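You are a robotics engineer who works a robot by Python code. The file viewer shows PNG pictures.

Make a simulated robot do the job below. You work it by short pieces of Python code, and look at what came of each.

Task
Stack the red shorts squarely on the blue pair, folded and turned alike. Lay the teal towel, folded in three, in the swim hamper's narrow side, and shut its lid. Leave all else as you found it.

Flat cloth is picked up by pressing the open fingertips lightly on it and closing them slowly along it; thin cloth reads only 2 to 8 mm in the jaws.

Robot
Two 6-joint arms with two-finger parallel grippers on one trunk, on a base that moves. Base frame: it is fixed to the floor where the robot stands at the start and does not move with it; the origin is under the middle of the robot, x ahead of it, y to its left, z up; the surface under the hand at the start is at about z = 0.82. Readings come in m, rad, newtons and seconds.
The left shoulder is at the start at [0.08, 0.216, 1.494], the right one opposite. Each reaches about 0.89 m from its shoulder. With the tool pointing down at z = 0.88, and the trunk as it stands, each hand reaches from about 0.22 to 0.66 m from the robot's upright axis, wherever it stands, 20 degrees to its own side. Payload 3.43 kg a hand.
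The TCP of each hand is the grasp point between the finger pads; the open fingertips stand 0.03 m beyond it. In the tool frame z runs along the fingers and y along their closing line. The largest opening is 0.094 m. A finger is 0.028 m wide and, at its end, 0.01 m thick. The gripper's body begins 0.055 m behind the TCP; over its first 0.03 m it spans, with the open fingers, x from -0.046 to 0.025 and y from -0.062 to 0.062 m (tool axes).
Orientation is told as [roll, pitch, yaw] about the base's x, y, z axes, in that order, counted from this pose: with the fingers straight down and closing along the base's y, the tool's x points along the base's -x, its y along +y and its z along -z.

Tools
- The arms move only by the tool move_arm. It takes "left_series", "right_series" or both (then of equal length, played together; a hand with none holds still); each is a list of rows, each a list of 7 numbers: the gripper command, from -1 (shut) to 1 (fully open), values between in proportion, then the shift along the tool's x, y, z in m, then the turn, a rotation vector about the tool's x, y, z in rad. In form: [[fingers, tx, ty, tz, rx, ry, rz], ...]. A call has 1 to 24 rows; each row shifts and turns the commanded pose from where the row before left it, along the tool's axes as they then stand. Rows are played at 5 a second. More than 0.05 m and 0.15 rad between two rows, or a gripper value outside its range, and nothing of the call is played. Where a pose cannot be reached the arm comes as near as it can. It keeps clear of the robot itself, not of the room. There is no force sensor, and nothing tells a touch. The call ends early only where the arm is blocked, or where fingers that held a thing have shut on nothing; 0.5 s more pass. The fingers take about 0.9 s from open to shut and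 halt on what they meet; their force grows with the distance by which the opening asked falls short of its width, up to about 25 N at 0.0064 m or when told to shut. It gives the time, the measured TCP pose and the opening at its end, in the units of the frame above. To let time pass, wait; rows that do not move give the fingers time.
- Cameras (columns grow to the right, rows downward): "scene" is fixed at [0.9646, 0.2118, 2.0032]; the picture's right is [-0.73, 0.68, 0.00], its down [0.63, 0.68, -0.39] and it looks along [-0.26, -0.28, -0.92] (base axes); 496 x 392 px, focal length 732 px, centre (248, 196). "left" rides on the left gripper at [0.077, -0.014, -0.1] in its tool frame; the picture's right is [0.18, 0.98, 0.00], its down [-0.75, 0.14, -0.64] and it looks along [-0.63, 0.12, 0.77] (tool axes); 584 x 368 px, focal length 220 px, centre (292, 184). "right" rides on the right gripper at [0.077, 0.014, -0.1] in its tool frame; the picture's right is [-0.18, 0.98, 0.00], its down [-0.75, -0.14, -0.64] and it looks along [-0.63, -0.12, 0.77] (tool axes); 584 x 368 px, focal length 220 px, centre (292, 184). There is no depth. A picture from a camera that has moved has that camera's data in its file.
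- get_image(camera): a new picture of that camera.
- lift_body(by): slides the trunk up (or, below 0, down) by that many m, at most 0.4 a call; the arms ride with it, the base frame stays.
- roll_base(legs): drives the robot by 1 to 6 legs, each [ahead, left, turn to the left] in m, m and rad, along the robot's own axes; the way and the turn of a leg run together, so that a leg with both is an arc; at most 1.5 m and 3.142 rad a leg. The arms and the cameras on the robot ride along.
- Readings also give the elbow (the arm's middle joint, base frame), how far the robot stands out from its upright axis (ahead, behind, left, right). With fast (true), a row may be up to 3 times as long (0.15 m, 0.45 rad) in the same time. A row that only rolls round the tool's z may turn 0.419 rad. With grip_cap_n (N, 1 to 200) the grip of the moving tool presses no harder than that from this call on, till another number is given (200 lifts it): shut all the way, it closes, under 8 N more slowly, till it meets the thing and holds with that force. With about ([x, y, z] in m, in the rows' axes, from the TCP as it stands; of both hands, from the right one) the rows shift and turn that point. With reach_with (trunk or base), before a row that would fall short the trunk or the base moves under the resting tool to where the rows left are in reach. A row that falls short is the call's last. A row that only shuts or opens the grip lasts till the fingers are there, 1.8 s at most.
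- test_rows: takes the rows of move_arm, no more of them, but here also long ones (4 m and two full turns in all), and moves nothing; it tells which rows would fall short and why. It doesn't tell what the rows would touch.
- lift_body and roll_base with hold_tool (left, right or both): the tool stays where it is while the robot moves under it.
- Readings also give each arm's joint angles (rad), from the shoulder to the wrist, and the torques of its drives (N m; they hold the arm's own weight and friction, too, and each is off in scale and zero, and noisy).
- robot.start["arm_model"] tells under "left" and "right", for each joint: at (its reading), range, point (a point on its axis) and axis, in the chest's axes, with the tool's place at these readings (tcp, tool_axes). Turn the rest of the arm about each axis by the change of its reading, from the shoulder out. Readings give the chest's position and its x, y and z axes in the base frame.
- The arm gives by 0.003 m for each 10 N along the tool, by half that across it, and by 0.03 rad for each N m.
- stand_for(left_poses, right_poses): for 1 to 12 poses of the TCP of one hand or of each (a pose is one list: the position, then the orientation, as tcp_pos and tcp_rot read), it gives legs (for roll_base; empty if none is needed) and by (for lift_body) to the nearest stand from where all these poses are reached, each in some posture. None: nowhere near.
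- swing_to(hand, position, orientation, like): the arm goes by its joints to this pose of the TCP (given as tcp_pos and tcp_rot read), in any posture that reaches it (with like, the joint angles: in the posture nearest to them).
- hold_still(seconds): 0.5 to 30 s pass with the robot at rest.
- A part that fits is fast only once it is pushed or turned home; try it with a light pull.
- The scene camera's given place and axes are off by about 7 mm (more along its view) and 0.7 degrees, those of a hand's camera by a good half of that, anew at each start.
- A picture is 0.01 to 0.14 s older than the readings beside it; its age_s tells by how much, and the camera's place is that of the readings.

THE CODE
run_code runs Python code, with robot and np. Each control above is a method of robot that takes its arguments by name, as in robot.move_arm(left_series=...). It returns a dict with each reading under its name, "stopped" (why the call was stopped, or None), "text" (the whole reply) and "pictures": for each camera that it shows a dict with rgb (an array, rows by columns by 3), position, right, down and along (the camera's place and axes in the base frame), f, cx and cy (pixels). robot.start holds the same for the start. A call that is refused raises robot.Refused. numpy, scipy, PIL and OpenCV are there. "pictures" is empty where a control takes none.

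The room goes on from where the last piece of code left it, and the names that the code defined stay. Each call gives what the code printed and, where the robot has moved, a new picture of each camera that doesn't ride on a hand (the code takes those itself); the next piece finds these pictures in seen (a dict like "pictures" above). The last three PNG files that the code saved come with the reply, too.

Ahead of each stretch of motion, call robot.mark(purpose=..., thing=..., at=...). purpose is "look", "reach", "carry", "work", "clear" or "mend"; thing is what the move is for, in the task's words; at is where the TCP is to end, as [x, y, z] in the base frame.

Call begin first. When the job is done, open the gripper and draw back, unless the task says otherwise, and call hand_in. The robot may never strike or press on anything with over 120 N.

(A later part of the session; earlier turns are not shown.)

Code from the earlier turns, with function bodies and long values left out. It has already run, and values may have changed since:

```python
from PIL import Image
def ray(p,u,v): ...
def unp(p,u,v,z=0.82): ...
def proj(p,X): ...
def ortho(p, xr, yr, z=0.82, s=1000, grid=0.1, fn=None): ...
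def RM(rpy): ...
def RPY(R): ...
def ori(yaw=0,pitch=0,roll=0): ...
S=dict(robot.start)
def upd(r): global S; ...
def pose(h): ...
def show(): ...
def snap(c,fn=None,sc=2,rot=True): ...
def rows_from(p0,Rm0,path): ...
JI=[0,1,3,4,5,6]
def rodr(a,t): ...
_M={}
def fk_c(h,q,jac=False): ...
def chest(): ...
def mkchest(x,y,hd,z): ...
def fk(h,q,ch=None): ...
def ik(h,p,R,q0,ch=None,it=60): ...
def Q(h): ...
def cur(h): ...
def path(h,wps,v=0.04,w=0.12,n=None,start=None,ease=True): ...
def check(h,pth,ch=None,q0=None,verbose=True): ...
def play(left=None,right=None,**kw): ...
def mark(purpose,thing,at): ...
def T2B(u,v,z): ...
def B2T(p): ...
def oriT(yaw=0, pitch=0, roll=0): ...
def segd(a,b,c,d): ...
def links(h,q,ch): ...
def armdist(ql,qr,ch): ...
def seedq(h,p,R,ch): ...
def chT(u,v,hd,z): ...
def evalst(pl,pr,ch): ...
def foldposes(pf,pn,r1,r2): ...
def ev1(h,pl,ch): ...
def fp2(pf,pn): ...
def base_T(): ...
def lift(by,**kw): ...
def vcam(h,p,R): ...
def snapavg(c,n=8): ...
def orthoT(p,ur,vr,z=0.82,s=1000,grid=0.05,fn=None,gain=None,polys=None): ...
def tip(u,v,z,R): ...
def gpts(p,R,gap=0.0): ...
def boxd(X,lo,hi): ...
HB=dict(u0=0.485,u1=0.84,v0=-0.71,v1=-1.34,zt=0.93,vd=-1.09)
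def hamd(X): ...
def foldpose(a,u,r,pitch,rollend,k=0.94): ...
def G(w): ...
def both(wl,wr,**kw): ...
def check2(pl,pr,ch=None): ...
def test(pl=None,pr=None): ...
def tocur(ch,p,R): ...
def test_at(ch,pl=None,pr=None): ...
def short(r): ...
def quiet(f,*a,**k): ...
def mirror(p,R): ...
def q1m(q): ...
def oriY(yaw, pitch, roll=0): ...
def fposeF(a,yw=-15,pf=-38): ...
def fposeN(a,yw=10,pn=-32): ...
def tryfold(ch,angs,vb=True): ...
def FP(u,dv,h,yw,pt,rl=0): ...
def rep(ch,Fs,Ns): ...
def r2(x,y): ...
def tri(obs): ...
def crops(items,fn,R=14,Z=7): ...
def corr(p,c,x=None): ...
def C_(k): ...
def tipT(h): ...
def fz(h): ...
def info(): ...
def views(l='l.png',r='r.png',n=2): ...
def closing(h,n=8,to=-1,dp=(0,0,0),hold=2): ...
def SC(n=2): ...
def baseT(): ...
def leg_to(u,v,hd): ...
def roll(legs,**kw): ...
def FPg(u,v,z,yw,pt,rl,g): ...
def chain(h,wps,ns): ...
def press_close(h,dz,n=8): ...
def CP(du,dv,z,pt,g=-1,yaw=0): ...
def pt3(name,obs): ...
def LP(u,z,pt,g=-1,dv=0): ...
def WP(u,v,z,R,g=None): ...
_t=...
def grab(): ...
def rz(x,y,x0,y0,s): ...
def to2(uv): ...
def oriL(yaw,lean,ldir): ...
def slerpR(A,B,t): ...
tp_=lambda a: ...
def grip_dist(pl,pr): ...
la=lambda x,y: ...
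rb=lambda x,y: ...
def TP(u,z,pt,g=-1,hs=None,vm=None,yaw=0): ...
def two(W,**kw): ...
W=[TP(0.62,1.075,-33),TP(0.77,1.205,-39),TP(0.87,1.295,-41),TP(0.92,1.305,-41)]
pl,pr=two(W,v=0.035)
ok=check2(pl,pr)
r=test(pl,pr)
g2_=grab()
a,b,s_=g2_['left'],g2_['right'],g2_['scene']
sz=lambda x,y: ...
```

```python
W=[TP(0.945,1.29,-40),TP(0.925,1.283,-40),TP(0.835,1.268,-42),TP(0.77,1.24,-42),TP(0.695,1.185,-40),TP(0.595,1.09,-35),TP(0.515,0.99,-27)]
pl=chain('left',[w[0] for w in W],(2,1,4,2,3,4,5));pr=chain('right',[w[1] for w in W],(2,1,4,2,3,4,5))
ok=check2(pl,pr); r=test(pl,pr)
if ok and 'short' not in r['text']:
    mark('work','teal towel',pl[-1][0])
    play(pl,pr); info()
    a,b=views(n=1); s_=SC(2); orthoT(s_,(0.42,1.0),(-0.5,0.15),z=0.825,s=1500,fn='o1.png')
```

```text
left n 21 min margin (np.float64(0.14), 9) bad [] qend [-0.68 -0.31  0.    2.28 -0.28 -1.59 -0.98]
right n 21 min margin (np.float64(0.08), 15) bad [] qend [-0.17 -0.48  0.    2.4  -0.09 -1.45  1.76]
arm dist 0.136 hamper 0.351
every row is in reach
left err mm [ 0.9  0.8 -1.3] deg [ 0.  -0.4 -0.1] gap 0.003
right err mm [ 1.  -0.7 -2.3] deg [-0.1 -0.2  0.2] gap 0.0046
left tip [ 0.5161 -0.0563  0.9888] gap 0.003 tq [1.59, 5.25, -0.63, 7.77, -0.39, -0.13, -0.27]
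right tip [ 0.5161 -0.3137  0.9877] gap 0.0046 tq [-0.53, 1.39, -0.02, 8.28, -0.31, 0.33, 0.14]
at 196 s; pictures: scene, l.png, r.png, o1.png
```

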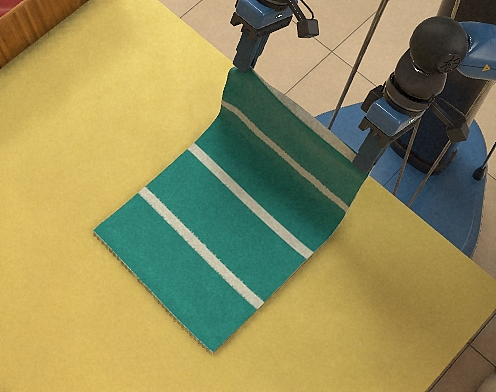

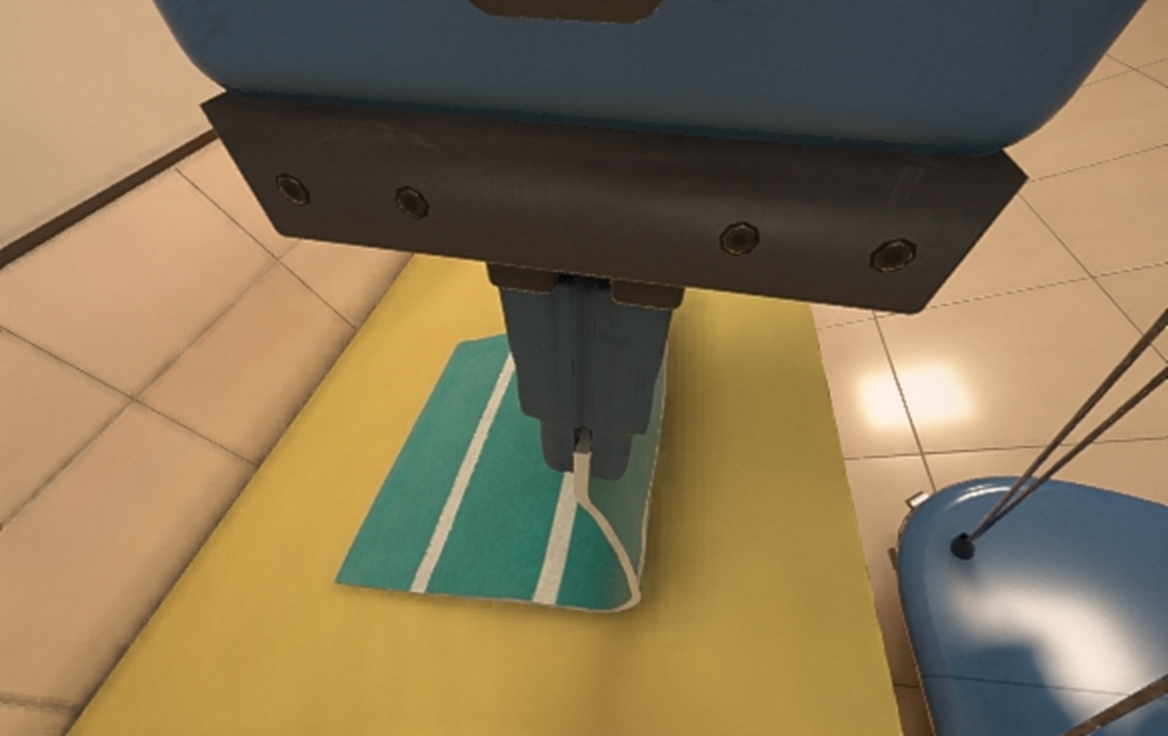

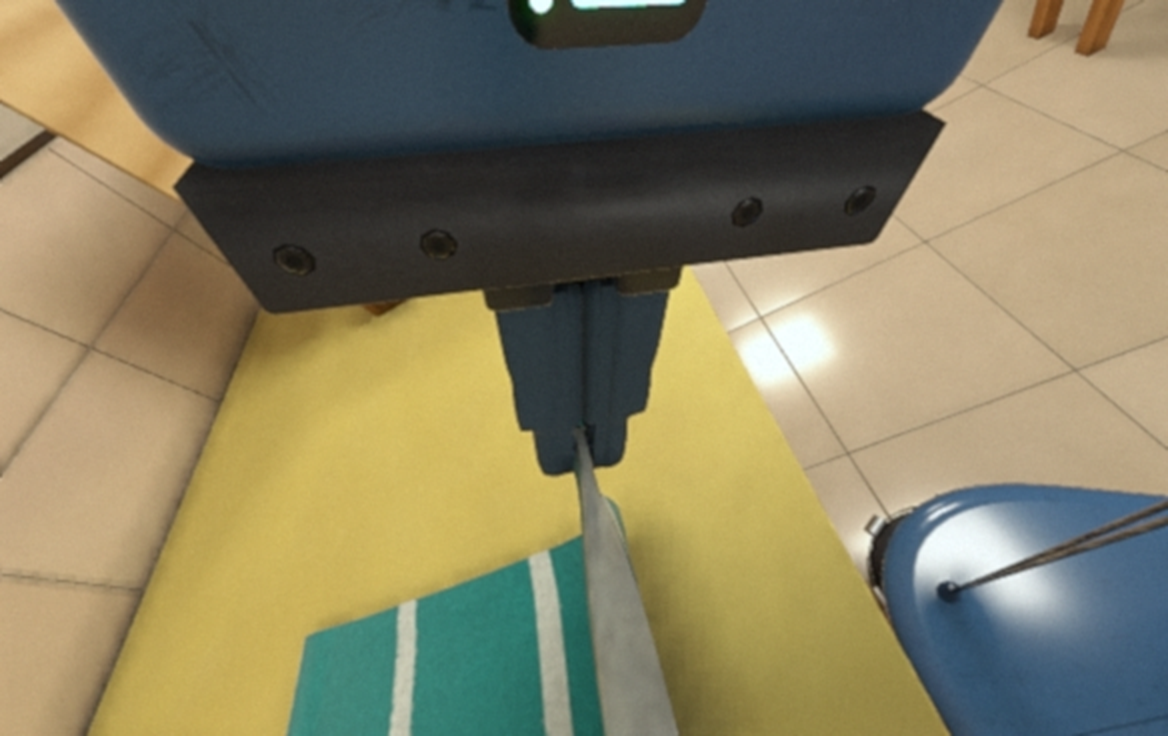

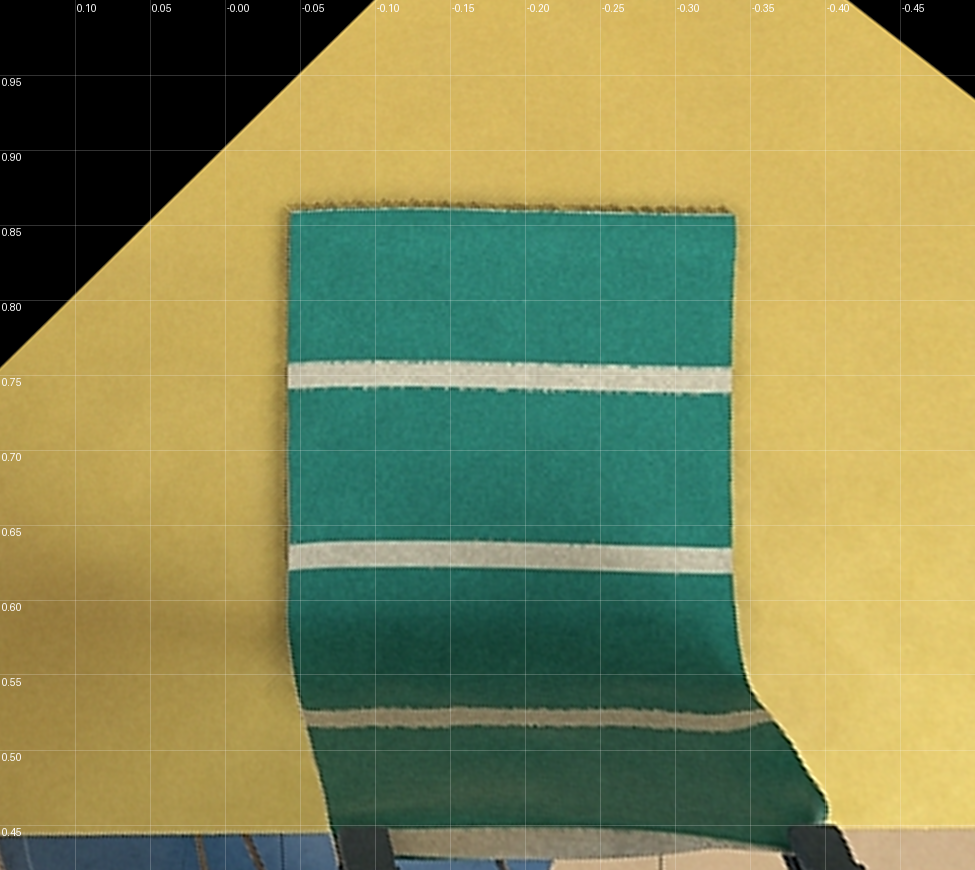

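```python
VM=-0.188;HS=0.1295
W=[TP(0.545,0.958,-18),TP(0.595,0.93,-8),TP(0.635,0.885,3),TP(0.654,0.838,10)]
pl,pr=two(W,v=0.025)
ok=check2(pl,pr); r=test(pl,pr)
if ok and 'short' not in r['text']:
    mark('work','teal towel',pl[-1][0])
    play(pl,pr); info()
    a,b=views(n=1); s_=SC(2); orthoT(s_,(0.42,1.0),(-0.5,0.15),z=0.828,s=1500,fn='o1.png')
```

```text
left n 10 min margin (np.float64(0.26), 4) bad [] qend [-0.32  0.42  0.    1.01  0.05 -1.6  -1.28]
right n 10 min margin (np.float64(0.22), 0) bad [] qend [-0.04  0.31  0.    1.17  0.01 -1.66  1.64]
arm dist 0.137 hamper 0.345
every row is in reach
left err mm [1.5 0.2 0.5] deg [-0.1 -0.2  0.1] gap 0.003
right err mm [ 1.7 -0.7 -0.3] deg [ 0.  -0.3  0.3] gap 0.0046
left tip [ 0.6556 -0.0584  0.8384] gap 0.003 tq [2.03, 15.56, -0.75, 6.04, -0.74, -0.45, -0.23]
right tip [ 0.6558 -0.3183  0.8376] gap 0.0046 tq [-0.57, 13.91, 0.08, 7.3, -0.86, -0.26, 0.2]
at 198 s; pictures: scene, l.png, r.png, o1.png
```

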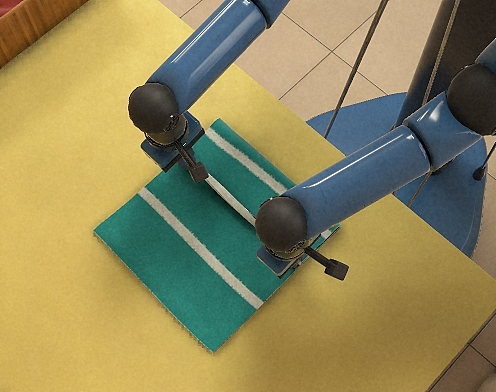

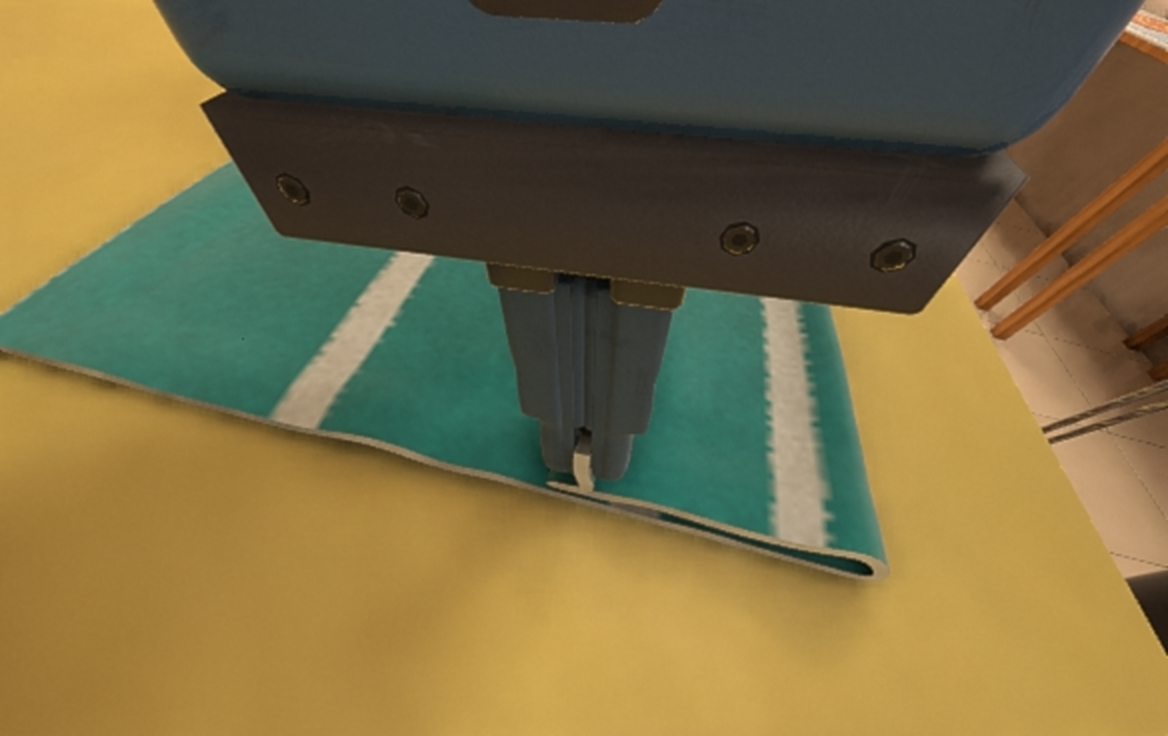

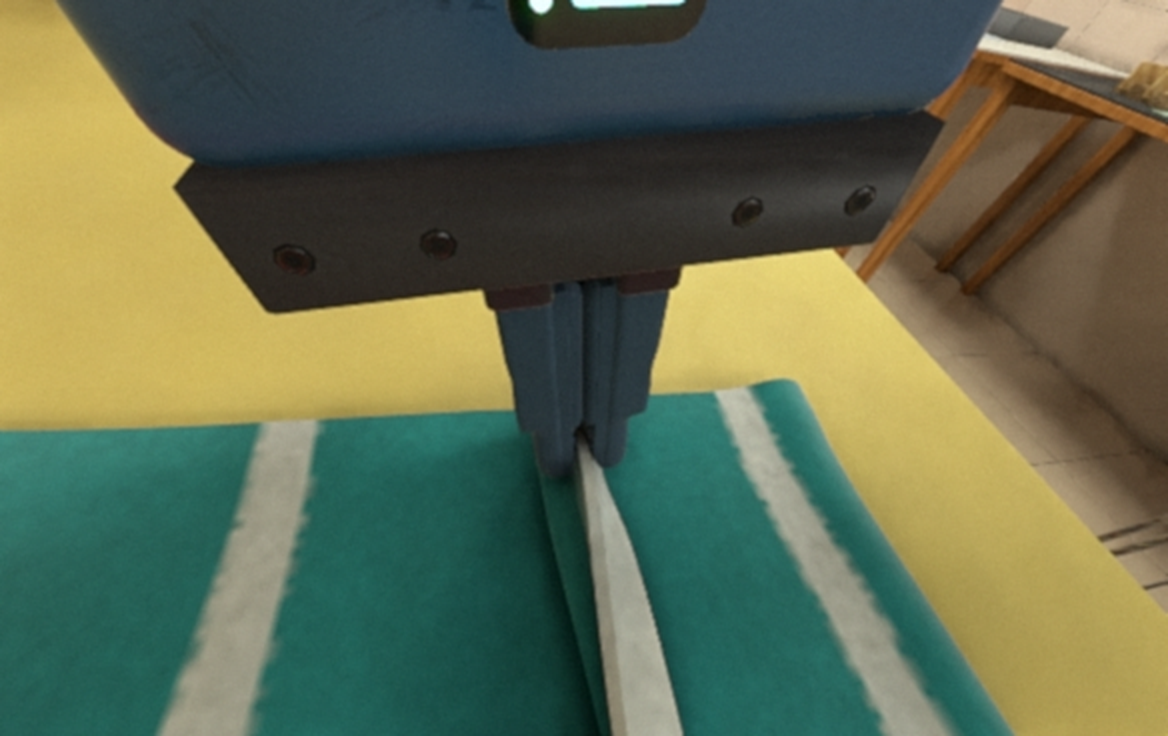

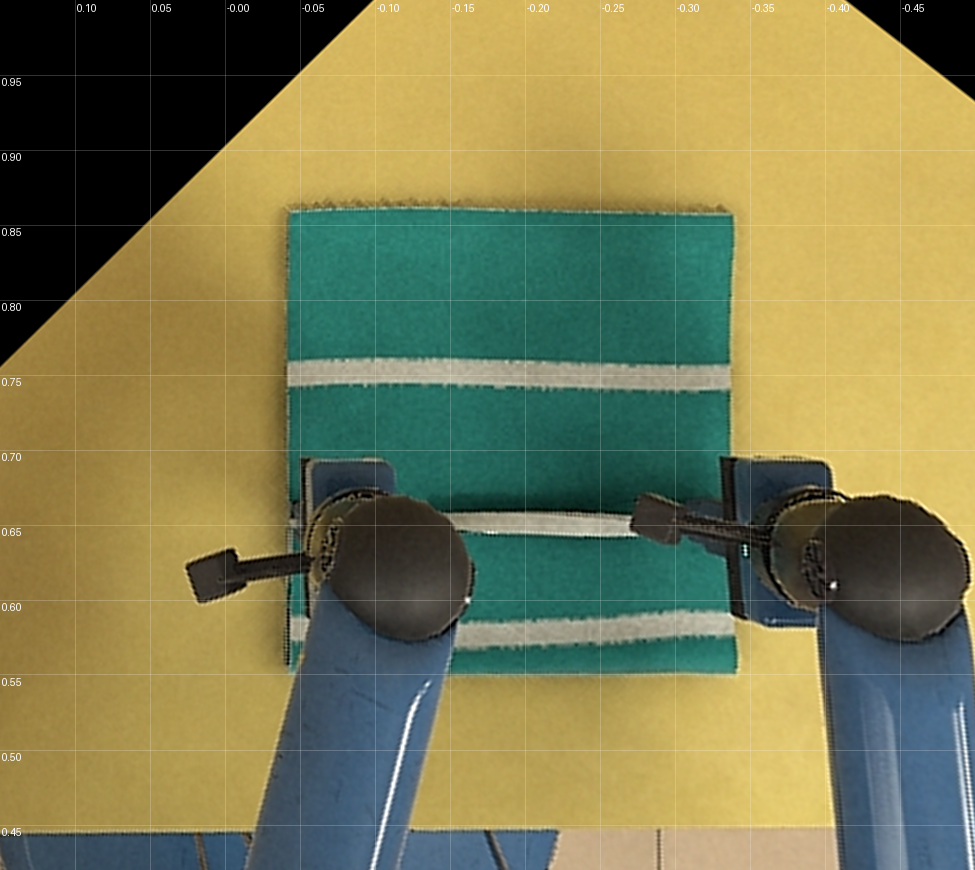

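```python
info()
sc=SC(3)
im=orthoT(sc,(0.44,0.95),(-0.42,0.05),z=0.826,s=1800,fn='o.png')
L,Rr=views()
```

```text
left tip [ 0.6556 -0.0584  0.8384] gap 0.003 tq [2.03, 15.56, -0.75, 6.04, -0.74, -0.45, -0.23]
right tip [ 0.6558 -0.3183  0.8376] gap 0.0046 tq [-0.57, 13.91, 0.08, 7.3, -0.86, -0.26, 0.2]
at 198 s; pictures: o.png, l.png, r.png
```

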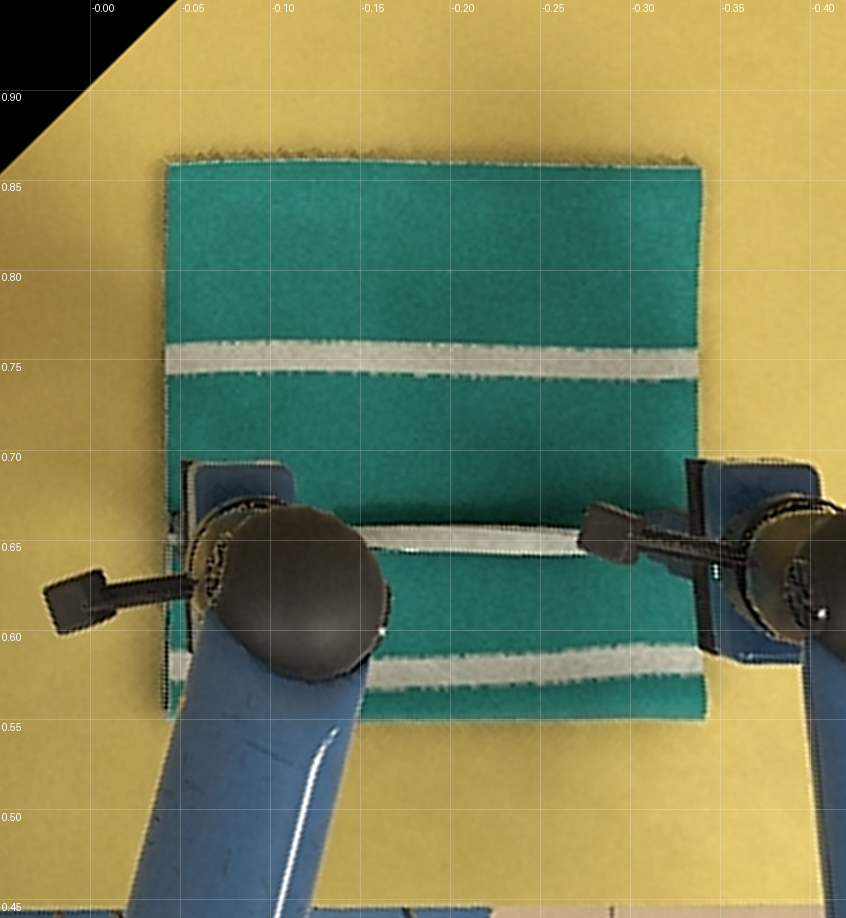

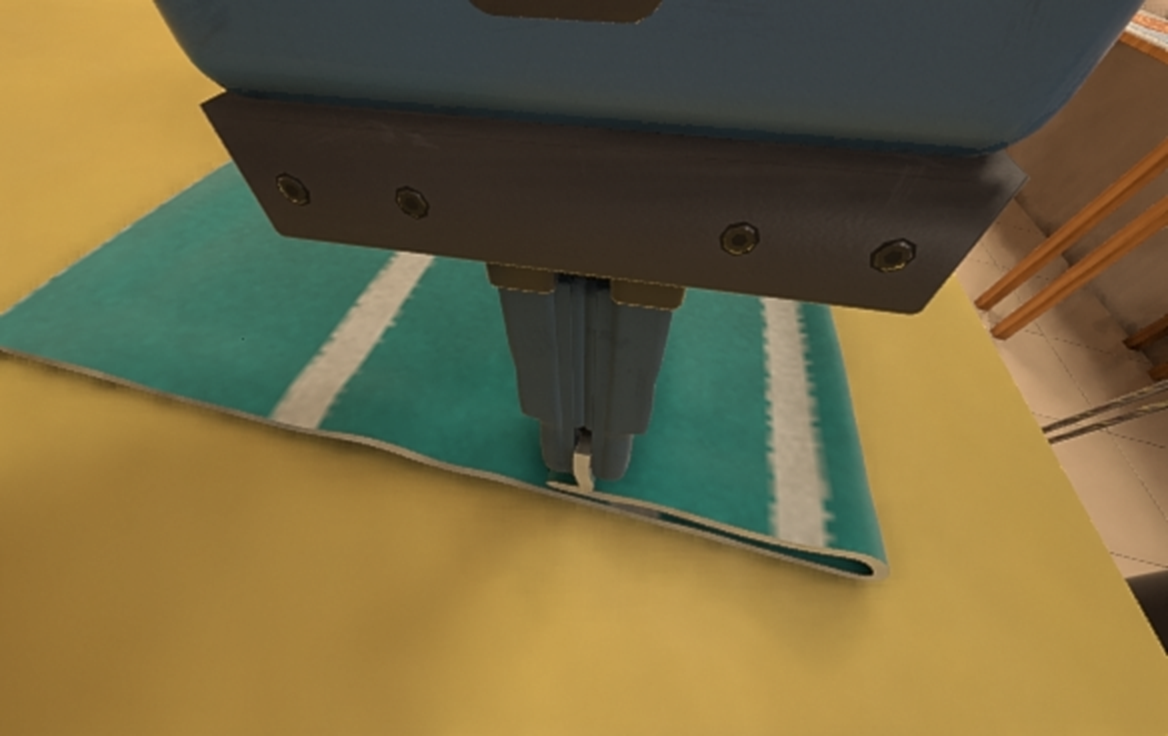

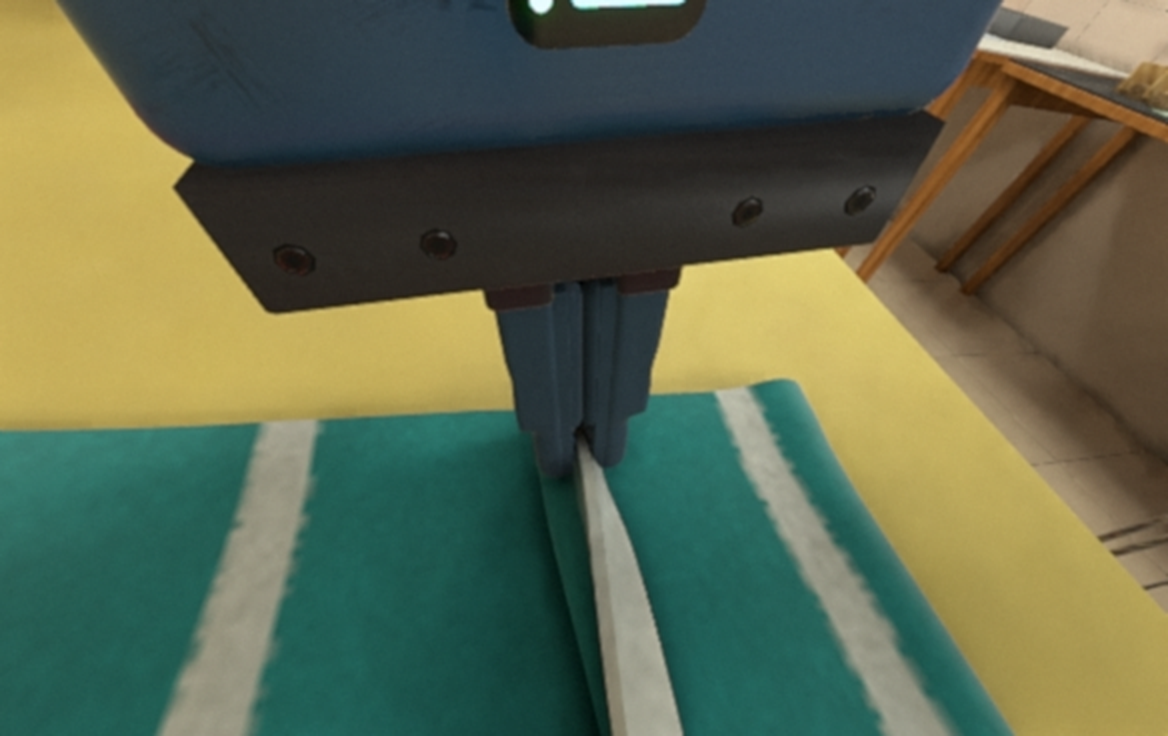

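```python
print(HB)
print(baseT(),chest())
```

```text
{'u0': 0.484, 'u1': 0.836, 'v0': -0.717, 'v1': -1.34, 'zt': 0.925, 'vd': -1.09}
(np.float64(0.14874557818524767), np.float64(-0.13411231476019037), np.float64(1.5208162283904452)) (array([ 0.156 , -0.1256,  1.4656]), array([[ 9.96607371e-01, -8.23006382e-02, -5.94869377e-04],
       [ 8.23005783e-02,  9.96607545e-01, -1.24521011e-04],
       [ 6.03099469e-04,  7.51404635e-05,  9.99999815e-01]]))
at 198 s; pictures: none, as the robot has not moved
```

```python
bu,bv,bh=baseT()
def foldW(pitchs):
    pts=[(0.845,0.820),(0.835,0.86),(0.80,0.915),(0.74,0.945),(0.68,0.94),(0.63,0.905),(0.595,0.86),(0.585,0.845)]
    return [TP(u,z,p) for (u,z),p in zip(pts,pitchs)]
for u0 in (0.149,0.18,0.21):
  for z in (1.30,1.33,1.36,1.39,1.42,1.4656):
    out=[]
    for ps in ([0]*8,[0,0,0,0,3,6,10,10],[-10,-8,-5,0,3,6,10,10]):
        W=foldW(ps); ch=chT(u0,bv,bh,z)
        a=ev1('left',[w[0] for w in W],ch); b=ev1('right',[w[1] for w in W],ch)
        out.append((None if a is None else round(a[0],2),None if b is None else round(b[0],2)))
    print(u0,z,out)
```

```text
0.149 1.3 [(None, None), (None, None), (None, None)]
0.149 1.33 [(None, None), (None, None), (None, None)]
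0.149 1.36 [(None, None), (None, None), (None, None)]
0.149 1.39 [(None, None), (None, None), (None, None)]
0.149 1.42 [(None, None), (None, None), (None, None)]
0.149 1.4656 [(None, None), (None, None), (None, None)]
0.18 1.3 [(None, None), (None, None), (None, None)]
0.18 1.33 [(None, None), (None, None), (None, None)]
0.18 1.36 [(None, None), (None, None), (None, None)]
0.18 1.39 [(None, None), (None, None), (None, None)]
0.18 1.42 [(None, None), (None, None), (np.float64(0.0), None)]
0.18 1.4656 [(None, None), (None, None), (None, np.float64(0.09))]
0.21 1.3 [(None, None), (None, None), (None, None)]
0.21 1.33 [(None, None), (None, None), (None, None)]
0.21 1.36 [(None, None), (None, None), (None, None)]
0.21 1.39 [(None, None), (None, None), (None, None)]
0.21 1.42 [(np.float64(-0.01), None), (None, None), (None, None)]
0.21 1.4656 [(None, None), (None, None), (np.float64(0.1), np.float64(0.07))]
at 198 s; pictures: none, as the robot has not moved
```

```python
for u0,z in ((0.149,1.33),(0.149,1.40),(0.20,1.42),(0.21,1.4656)):
    W=foldW([0,0,0,0,0,0,0,0]); ch=chT(u0,bv,bh,z); print(u0,z)
    for h,k in(('left',0),('right',1)):
        q=Q(h)
        for w in W:
            a=w[k]; q,e,m=ik(h,a[0],a[1],q,ch); print(' ',h,round(e,3),round(m,2),np.round(q[JI],2))
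print(_M['left']['rng'],Q('left'),Q('right'))
```

```text
0.149 1.33
  left 0.019 0.47 [-0.25  0.92  0.51  0.   -1.43 -1.35]
  left 0.0 0.47 [-0.25  0.93  0.61  0.   -1.54 -1.34]
  left 0.0 0.15 [-0.27  0.77  1.08  0.   -1.86 -1.33]
  left 0.038 0.0 [-0.29  0.62  1.46  0.   -2.01 -1.3 ]
  left 0.092 0.0 [-0.33  0.47  1.72  0.   -2.01 -1.27]
  left 0.077 0.0 [-0.36  0.31  1.85  0.   -2.01 -1.23]
  left 0.025 0.0 [-0.39  0.18  1.88  0.   -2.01 -1.21]
  left 0.005 0.0 [-0.4   0.14  1.88  0.   -2.01 -1.2 ]
  right 0.0 0.53 [-0.02  0.86  0.62  0.   -1.48  1.62]
  right 0.0 0.33 [-0.02  0.78  0.89  0.   -1.67  1.62]
  right 0.0 0.07 [-0.03  0.68  1.26  0.   -1.93  1.62]
  right 0.071 0.0 [-0.03  0.55  1.6   0.   -2.01  1.63]
  right 0.122 0.0 [-0.04  0.4   1.85  0.   -2.01  1.64]
  right 0.1 0.0 [-0.05  0.23  1.98  0.   -2.01  1.65]
  right 0.039 0.0 [-0.06  0.08  2.    0.   -2.01  1.65]
  right 0.016 0.0 [-0.06  0.04  2.    0.   -2.01  1.66]
0.149 1.4
  left 0.045 0.37 [-0.25  0.89  0.4   0.   -1.29 -1.35]
  left 0.017 0.37 [-0.25  0.93  0.4   0.   -1.33 -1.34]
  left 0.0 0.35 [-0.27  0.75  0.9   0.   -1.65 -1.33]
  left 0.0 0.11 [-0.29  0.56  1.34  0.   -1.9  -1.3 ]
  left 0.0 0.02 [-0.33  0.39  1.59  0.   -1.99 -1.27]
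  left 0.0 0.06 [-0.36  0.24  1.71  0.   -1.95 -1.23]
  left 0.0 0.16 [-0.39  0.13  1.72  0.   -1.84 -1.21]
  left 0.0 0.2 [-0.4   0.1   1.71  0.   -1.8  -1.2 ]
  right 0.021 0.0 [-0.02  1.04  0.03  0.   -1.07  1.62]
  right 1.434 0.11 [-0.02  1.26  0.33  0.    1.9   1.62]
  right 1.317 0.11 [-0.02  1.04  0.33 -0.    1.89  1.62]
  right 1.327 0.0 [-0.03  1.22  0.03 -0.01  2.01  1.61]
  right 1.319 0.1 [-0.02  1.05  0.33 -0.05  1.91  1.56]
  right 1.359 0.0 [ 0.02  1.1   0.03 -0.25  2.01  1.33]
  right 1.057 0.0 [ 0.2   1.03  0.03 -1.41  2.01  0.14]
  right 1.758 0.0 [-0.28  2.16  0.03 -0.17  2.01 -3.  ]
0.2 1.42
  left 0.011 0.37 [-0.27  0.83  0.4   0.   -1.23 -1.33]
  left 0.0 0.57 [-0.27  0.73  0.71  0.   -1.43 -1.32]
  left 0.0 0.27 [-0.29  0.57  1.17  0.   -1.74 -1.31]
  left 0.0 0.07 [-0.32  0.41  1.53  0.   -1.93 -1.27]
  left 0.0 0.01 [-0.36  0.25  1.74  0.   -1.99 -1.23]
  left 0.0 0.08 [-0.41  0.1   1.83  0.   -1.93 -1.19]
  left 0.0 0.2 [-0.44 -0.01  1.81  0.   -1.8  -1.15]
  left 0.0 0.25 [-0.46 -0.04  1.8   0.   -1.76 -1.14]
  right 0.0 0.6 [-0.03  0.69  0.64  0.   -1.33  1.62]
  right 0.0 0.47 [-0.03  0.6   0.95  0.   -1.54  1.63]
  right 0.0 0.21 [-0.03  0.47  1.33  0.   -1.8   1.63]
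  right 0.0 0.03 [-0.04  0.32  1.66  0.   -1.98  1.64]
  right 0.01 0.0 [-0.05  0.16  1.87  0.   -2.01  1.65]
  right 0.0 0.06 [-0.06 -0.    1.95  0.   -1.95  1.66]
  right 0.0 0.2 [-0.07 -0.12  1.93  0.   -1.81  1.67]
  right 0.0 0.25 [-0.07 -0.15  1.91  0.   -1.76  1.67]
0.21 1.4656
  left 0.029 0.37 [-0.27  0.77  0.4   0.   -1.17 -1.32]
  left 0.0 0.42 [-0.28  0.78  0.46  0.   -1.24 -1.32]
  left 0.0 0.39 [-0.3   0.53  1.08  0.   -1.62 -1.3 ]
  left 0.0 0.19 [-0.33  0.35  1.46  0.   -1.82 -1.27]
  left 0.0 0.14 [-0.37  0.19  1.67  0.   -1.87 -1.23]
  left 0.0 0.21 [-0.42  0.05  1.74  0.   -1.79 -1.18]
  left 0.0 0.34 [-0.46 -0.04  1.7   0.   -1.66 -1.14]
  left 0.0 0.39 [-0.47 -0.06  1.68  0.   -1.62 -1.13]
  right 0.019 0.0 [-0.03  0.92  0.03  0.   -0.93  1.63]
  right 1.498 0.0 [-0.03  1.32  0.03  0.    2.01  1.63]
  right 1.395 0.11 [-0.03  1.06  0.33 -0.    1.9   1.62]
  right 1.377 0.0 [-0.03  1.12  0.03 -0.02  2.01  1.6 ]
  right 1.402 0.0 [-0.01  1.11  0.03 -0.11  2.01  1.5 ]
  right 1.36 0.0 [ 0.1   1.06  0.03 -0.66  2.01  0.88]
  right 0.141 0.0 [-0.07 -0.16  1.84 -2.86  1.69 -1.48]
  right 0.141 0.0 [-0.07 -0.18  1.82 -2.86  1.64 -1.47]
[[-1.8675   1.8675 ]
 [-1.15192  2.16421]
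 [ 0.       0.     ]
 [ 0.03491  2.56563]
 [-2.86234  2.86234]
 [-2.00713  2.00713]
 [-3.00197  3.00197]] [-0.318  0.428  0.     1.     0.051 -1.593 -1.281] [-0.037  0.318  0.     1.168  0.009 -1.655  1.63 ]
at 198 s; pictures: none, as the robot has not moved
```

```python
mark('work','teal towel',tip(0.676,VM+HS,0.839,oriT(-90,10)))
W=[TP(0.676,0.839,10)]
pl,pr=two(W,v=0.008)
print(len(pl))
play(pl,pr)
L,Rr=views()
info()
```

```text
4
left err mm [ 1.8  0.4 -0.1] deg [ 0.  -0.1  0.1] gap 0.003
right err mm [ 1.4 -0.6 -1.1] deg [ 0.  -0.3  0.3] gap 0.0046
left tip [ 0.6779 -0.0582  0.8388] gap 0.003 tq [2.03, 17.13, -0.57, 6.27, -0.59, -0.36, -0.25]
right tip [ 0.6776 -0.3182  0.8378] gap 0.0046 tq [0.06, 14.93, -0.03, 7.14, -0.81, -0.32, 0.15]
at 199 s; pictures: scene, l.png, r.png
```

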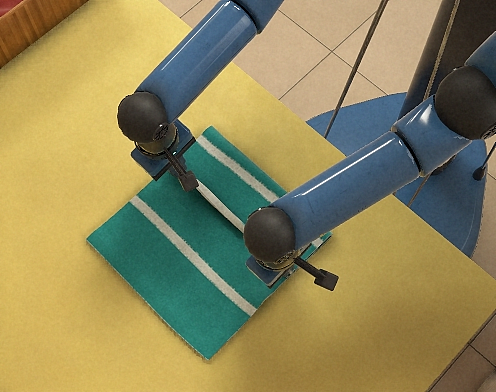

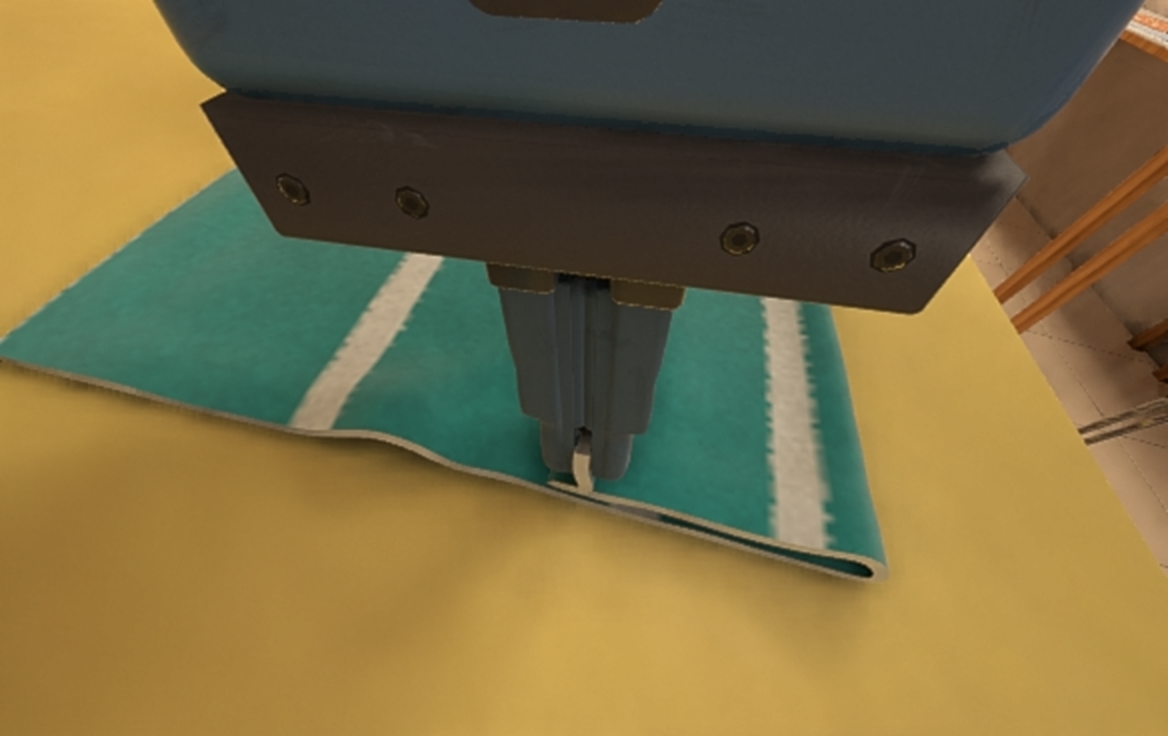

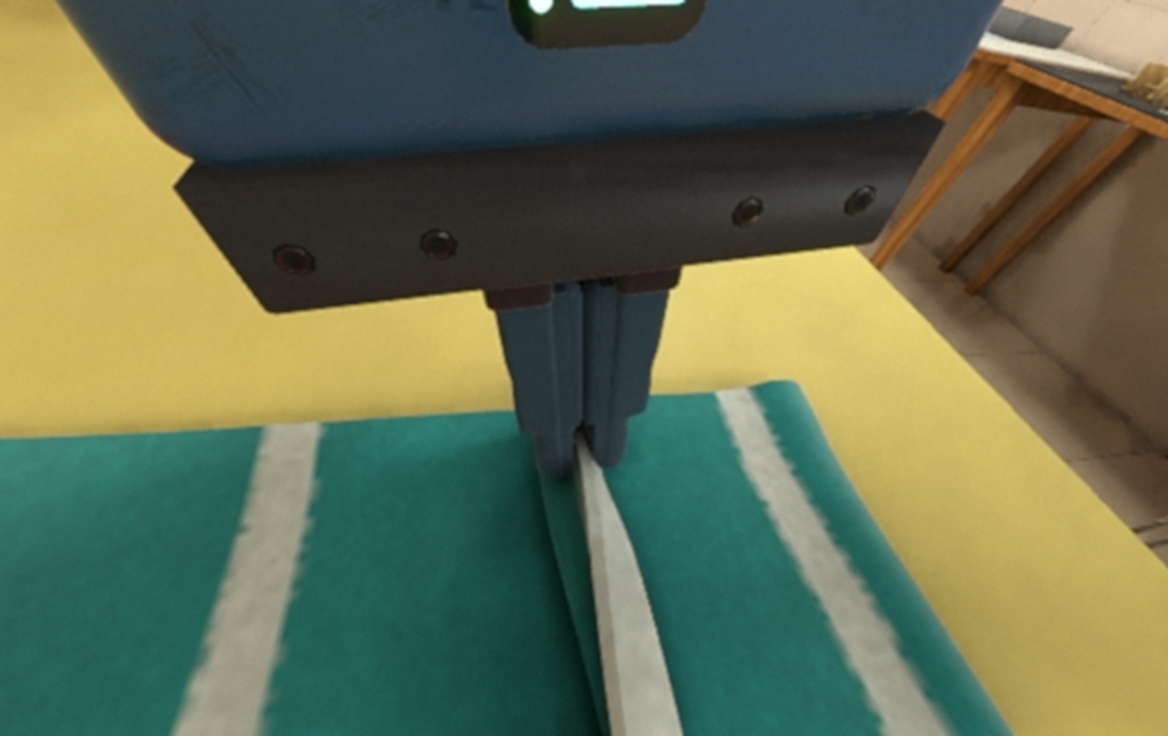

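```python
sc=SC(3)
im=orthoT(sc,(0.44,0.95),(-0.42,0.05),z=0.826,s=1800,fn='o.png')
p=snapavg('left',4); I=Image.fromarray(p['rgb'][::-1,::-1]).crop((230,190,460,310)).resize((1380,720),Image.BICUBIC); I.save('z.png')
print({k:v for k,v in S.items() if 'out' in k or 'stand' in k})
```

```text
{'stands out': [0.62, 0.39, 0.35, 0.36], "right joints allow a turn about the tool's z of": [1.222, -4.538], "left joints allow a turn about the tool's z of": [1.571, -4.189]}
at 199 s; pictures: o.png, z.png
```

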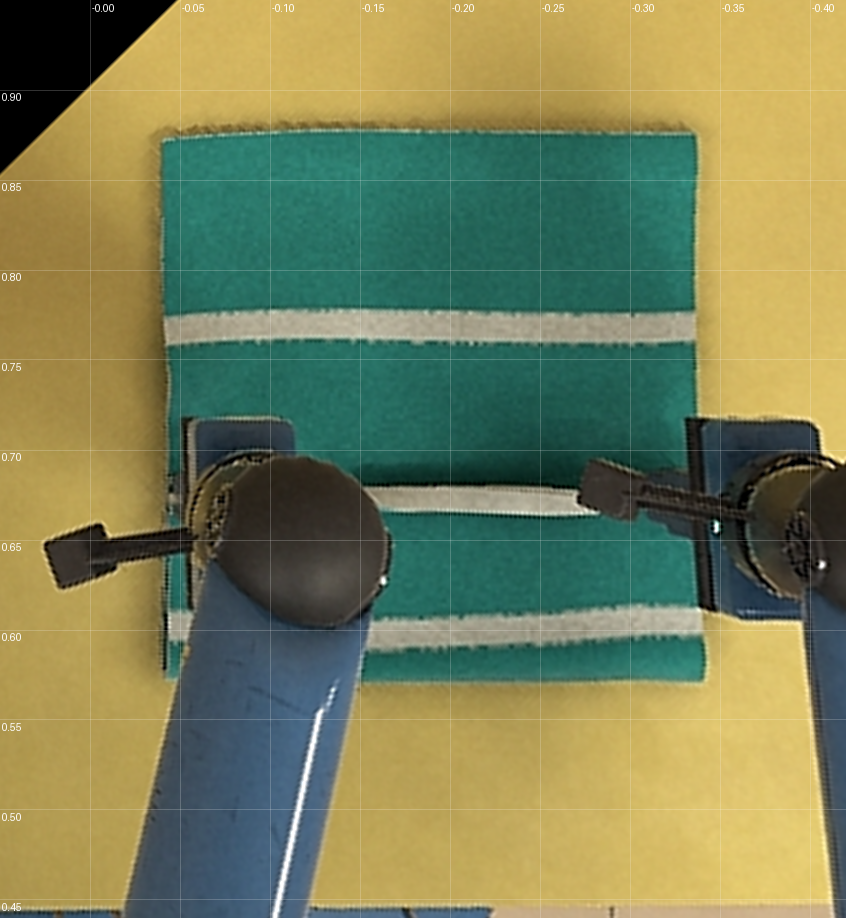

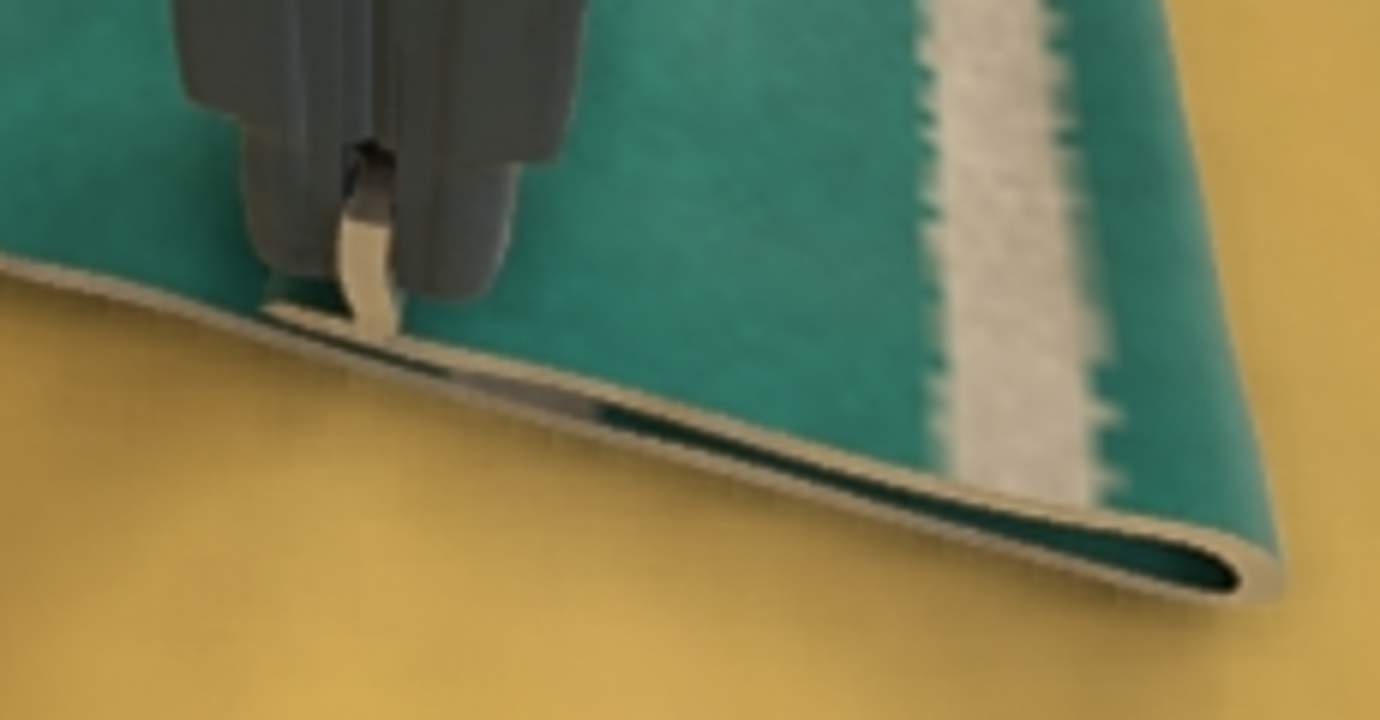

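```python
W=[TP(0.679,0.880,8),TP(0.695,0.872,6),TP(0.706,0.850,5)]
pl,pr=two(W,v=0.014)
print(check2(pl,pr))
mark('mend','teal towel',W[-1][0][0])
play(pl,pr)
L,Rr=views()
info()
sc=SC(3)
im=orthoT(sc,(0.44,0.95),(-0.42,0.05),z=0.826,s=1800,fn='o.png')
```

```text
left n 7 min margin (np.float64(0.32), 2) bad [] qend [-0.3   0.53  0.    0.88  0.02 -1.49 -1.3 ]
right n 7 min margin (np.float64(0.26), 2) bad [] qend [-0.03  0.41  0.    1.07  0.01 -1.57  1.63]
arm dist 0.139 hamper 0.346
True
left err mm [ 0.8  0.3 -1. ] deg [ 0.  -0.2 -0.3] gap 0.003
right err mm [ 1.3 -0.8 -1. ] deg [-0.1  0.1  0.2] gap 0.0046
left tip [ 0.7069 -0.0583  0.849 ] gap 0.003 tq [1.3, 18.46, -0.67, 6.52, -0.62, -0.45, -0.19]
right tip [ 0.7072 -0.3184  0.849 ] gap 0.0046 tq [0.15, 15.78, 0.14, 7.88, -0.83, -0.19, 0.15]
at 201 s; pictures: scene, l.png, r.png, o.png
```

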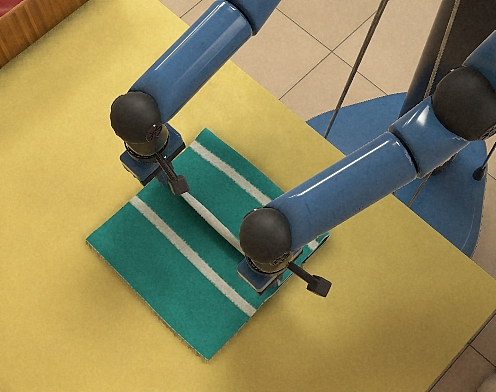

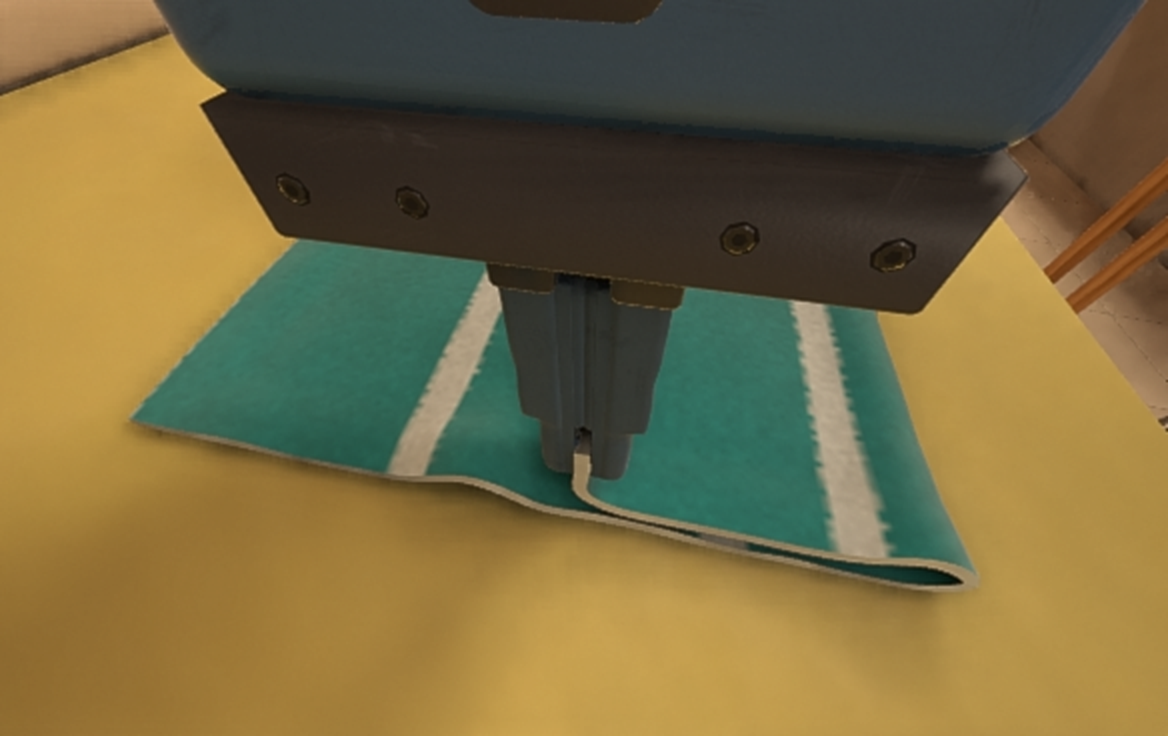

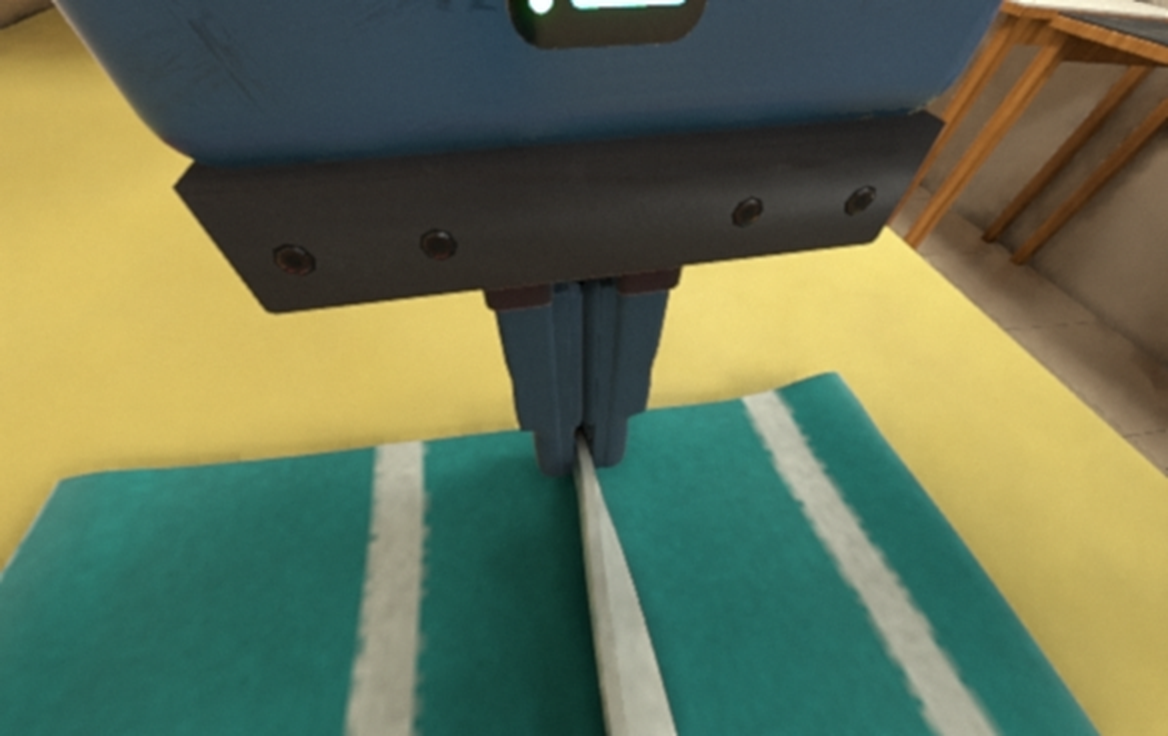

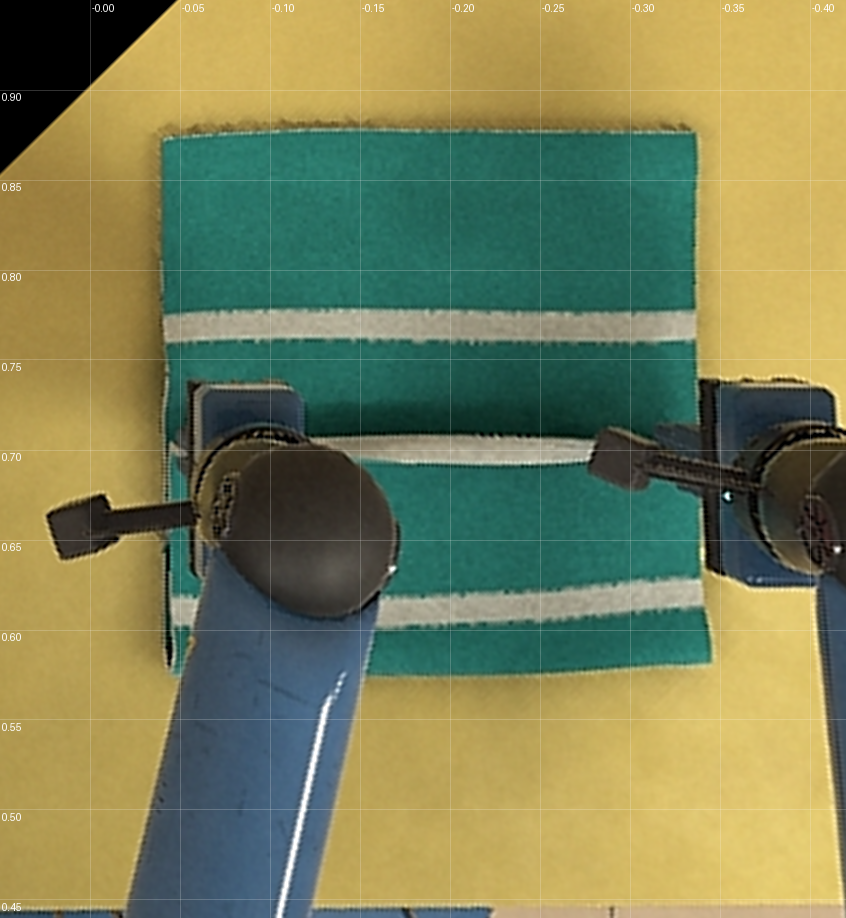

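```python
def LR(l,r,pt,g=-1):
    R=oriT(-90,pt,0); return WP(l[0],VM+HS,l[1],R,g),WP(r[0],VM-HS,r[1],R,g)
W=[LR((0.665,0.893),(0.665,0.890),2),LR((0.62,0.938),(0.62,0.932),-3),LR((0.582,0.972),(0.585,0.963),-8),LR((0.553,0.958),(0.553,0.946),-8)]
pl,pr=two(W,v=0.022)
ok=check2(pl,pr); r=test(pl,pr)
```

```text
left n 11 min margin (np.float64(0.13), 7) bad [] qend [-0.47 -0.04  0.    2.01 -0.06 -1.84 -1.14]
right n 11 min margin (np.float64(0.15), 7) bad [] qend [-0.08 -0.17  0.    2.1  -0.01 -1.79  1.67]
arm dist 0.139 hamper 0.347
every row is in reach
at 201 s; pictures: scene
```

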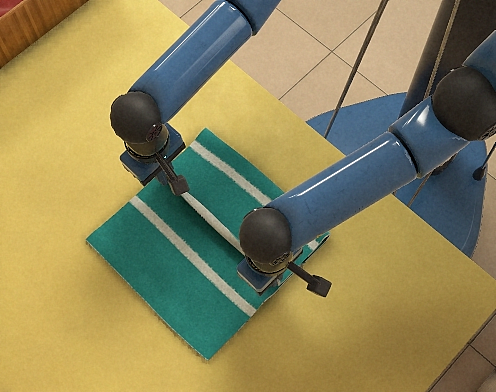

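```python
mark('mend','teal towel',W[-1][0][0])
play(pl,pr)
L,Rr=views()
info()
sc=SC(3)
im=orthoT(sc,(0.44,0.95),(-0.42,0.05),z=0.826,s=1800,fn='o.png')
```

```text
left err mm [ 0.8  1.  -1.4] deg [ 0.  -0.  -0.3] gap 0.003
right err mm [ 1.1 -0.7 -1.4] deg [-0.1 -0.   0.1] gap 0.0046
left tip [ 0.5538 -0.0576  0.9566] gap 0.003 tq [1.78, 9.6, -0.57, 6.81, -0.63, -0.41, -0.24]
right tip [ 0.5541 -0.3183  0.9446] gap 0.0046 tq [-0.25, 6.46, -0.1, 7.79, -0.88, 0.07, 0.11]
at 204 s; pictures: scene, l.png, r.png, o.png
```

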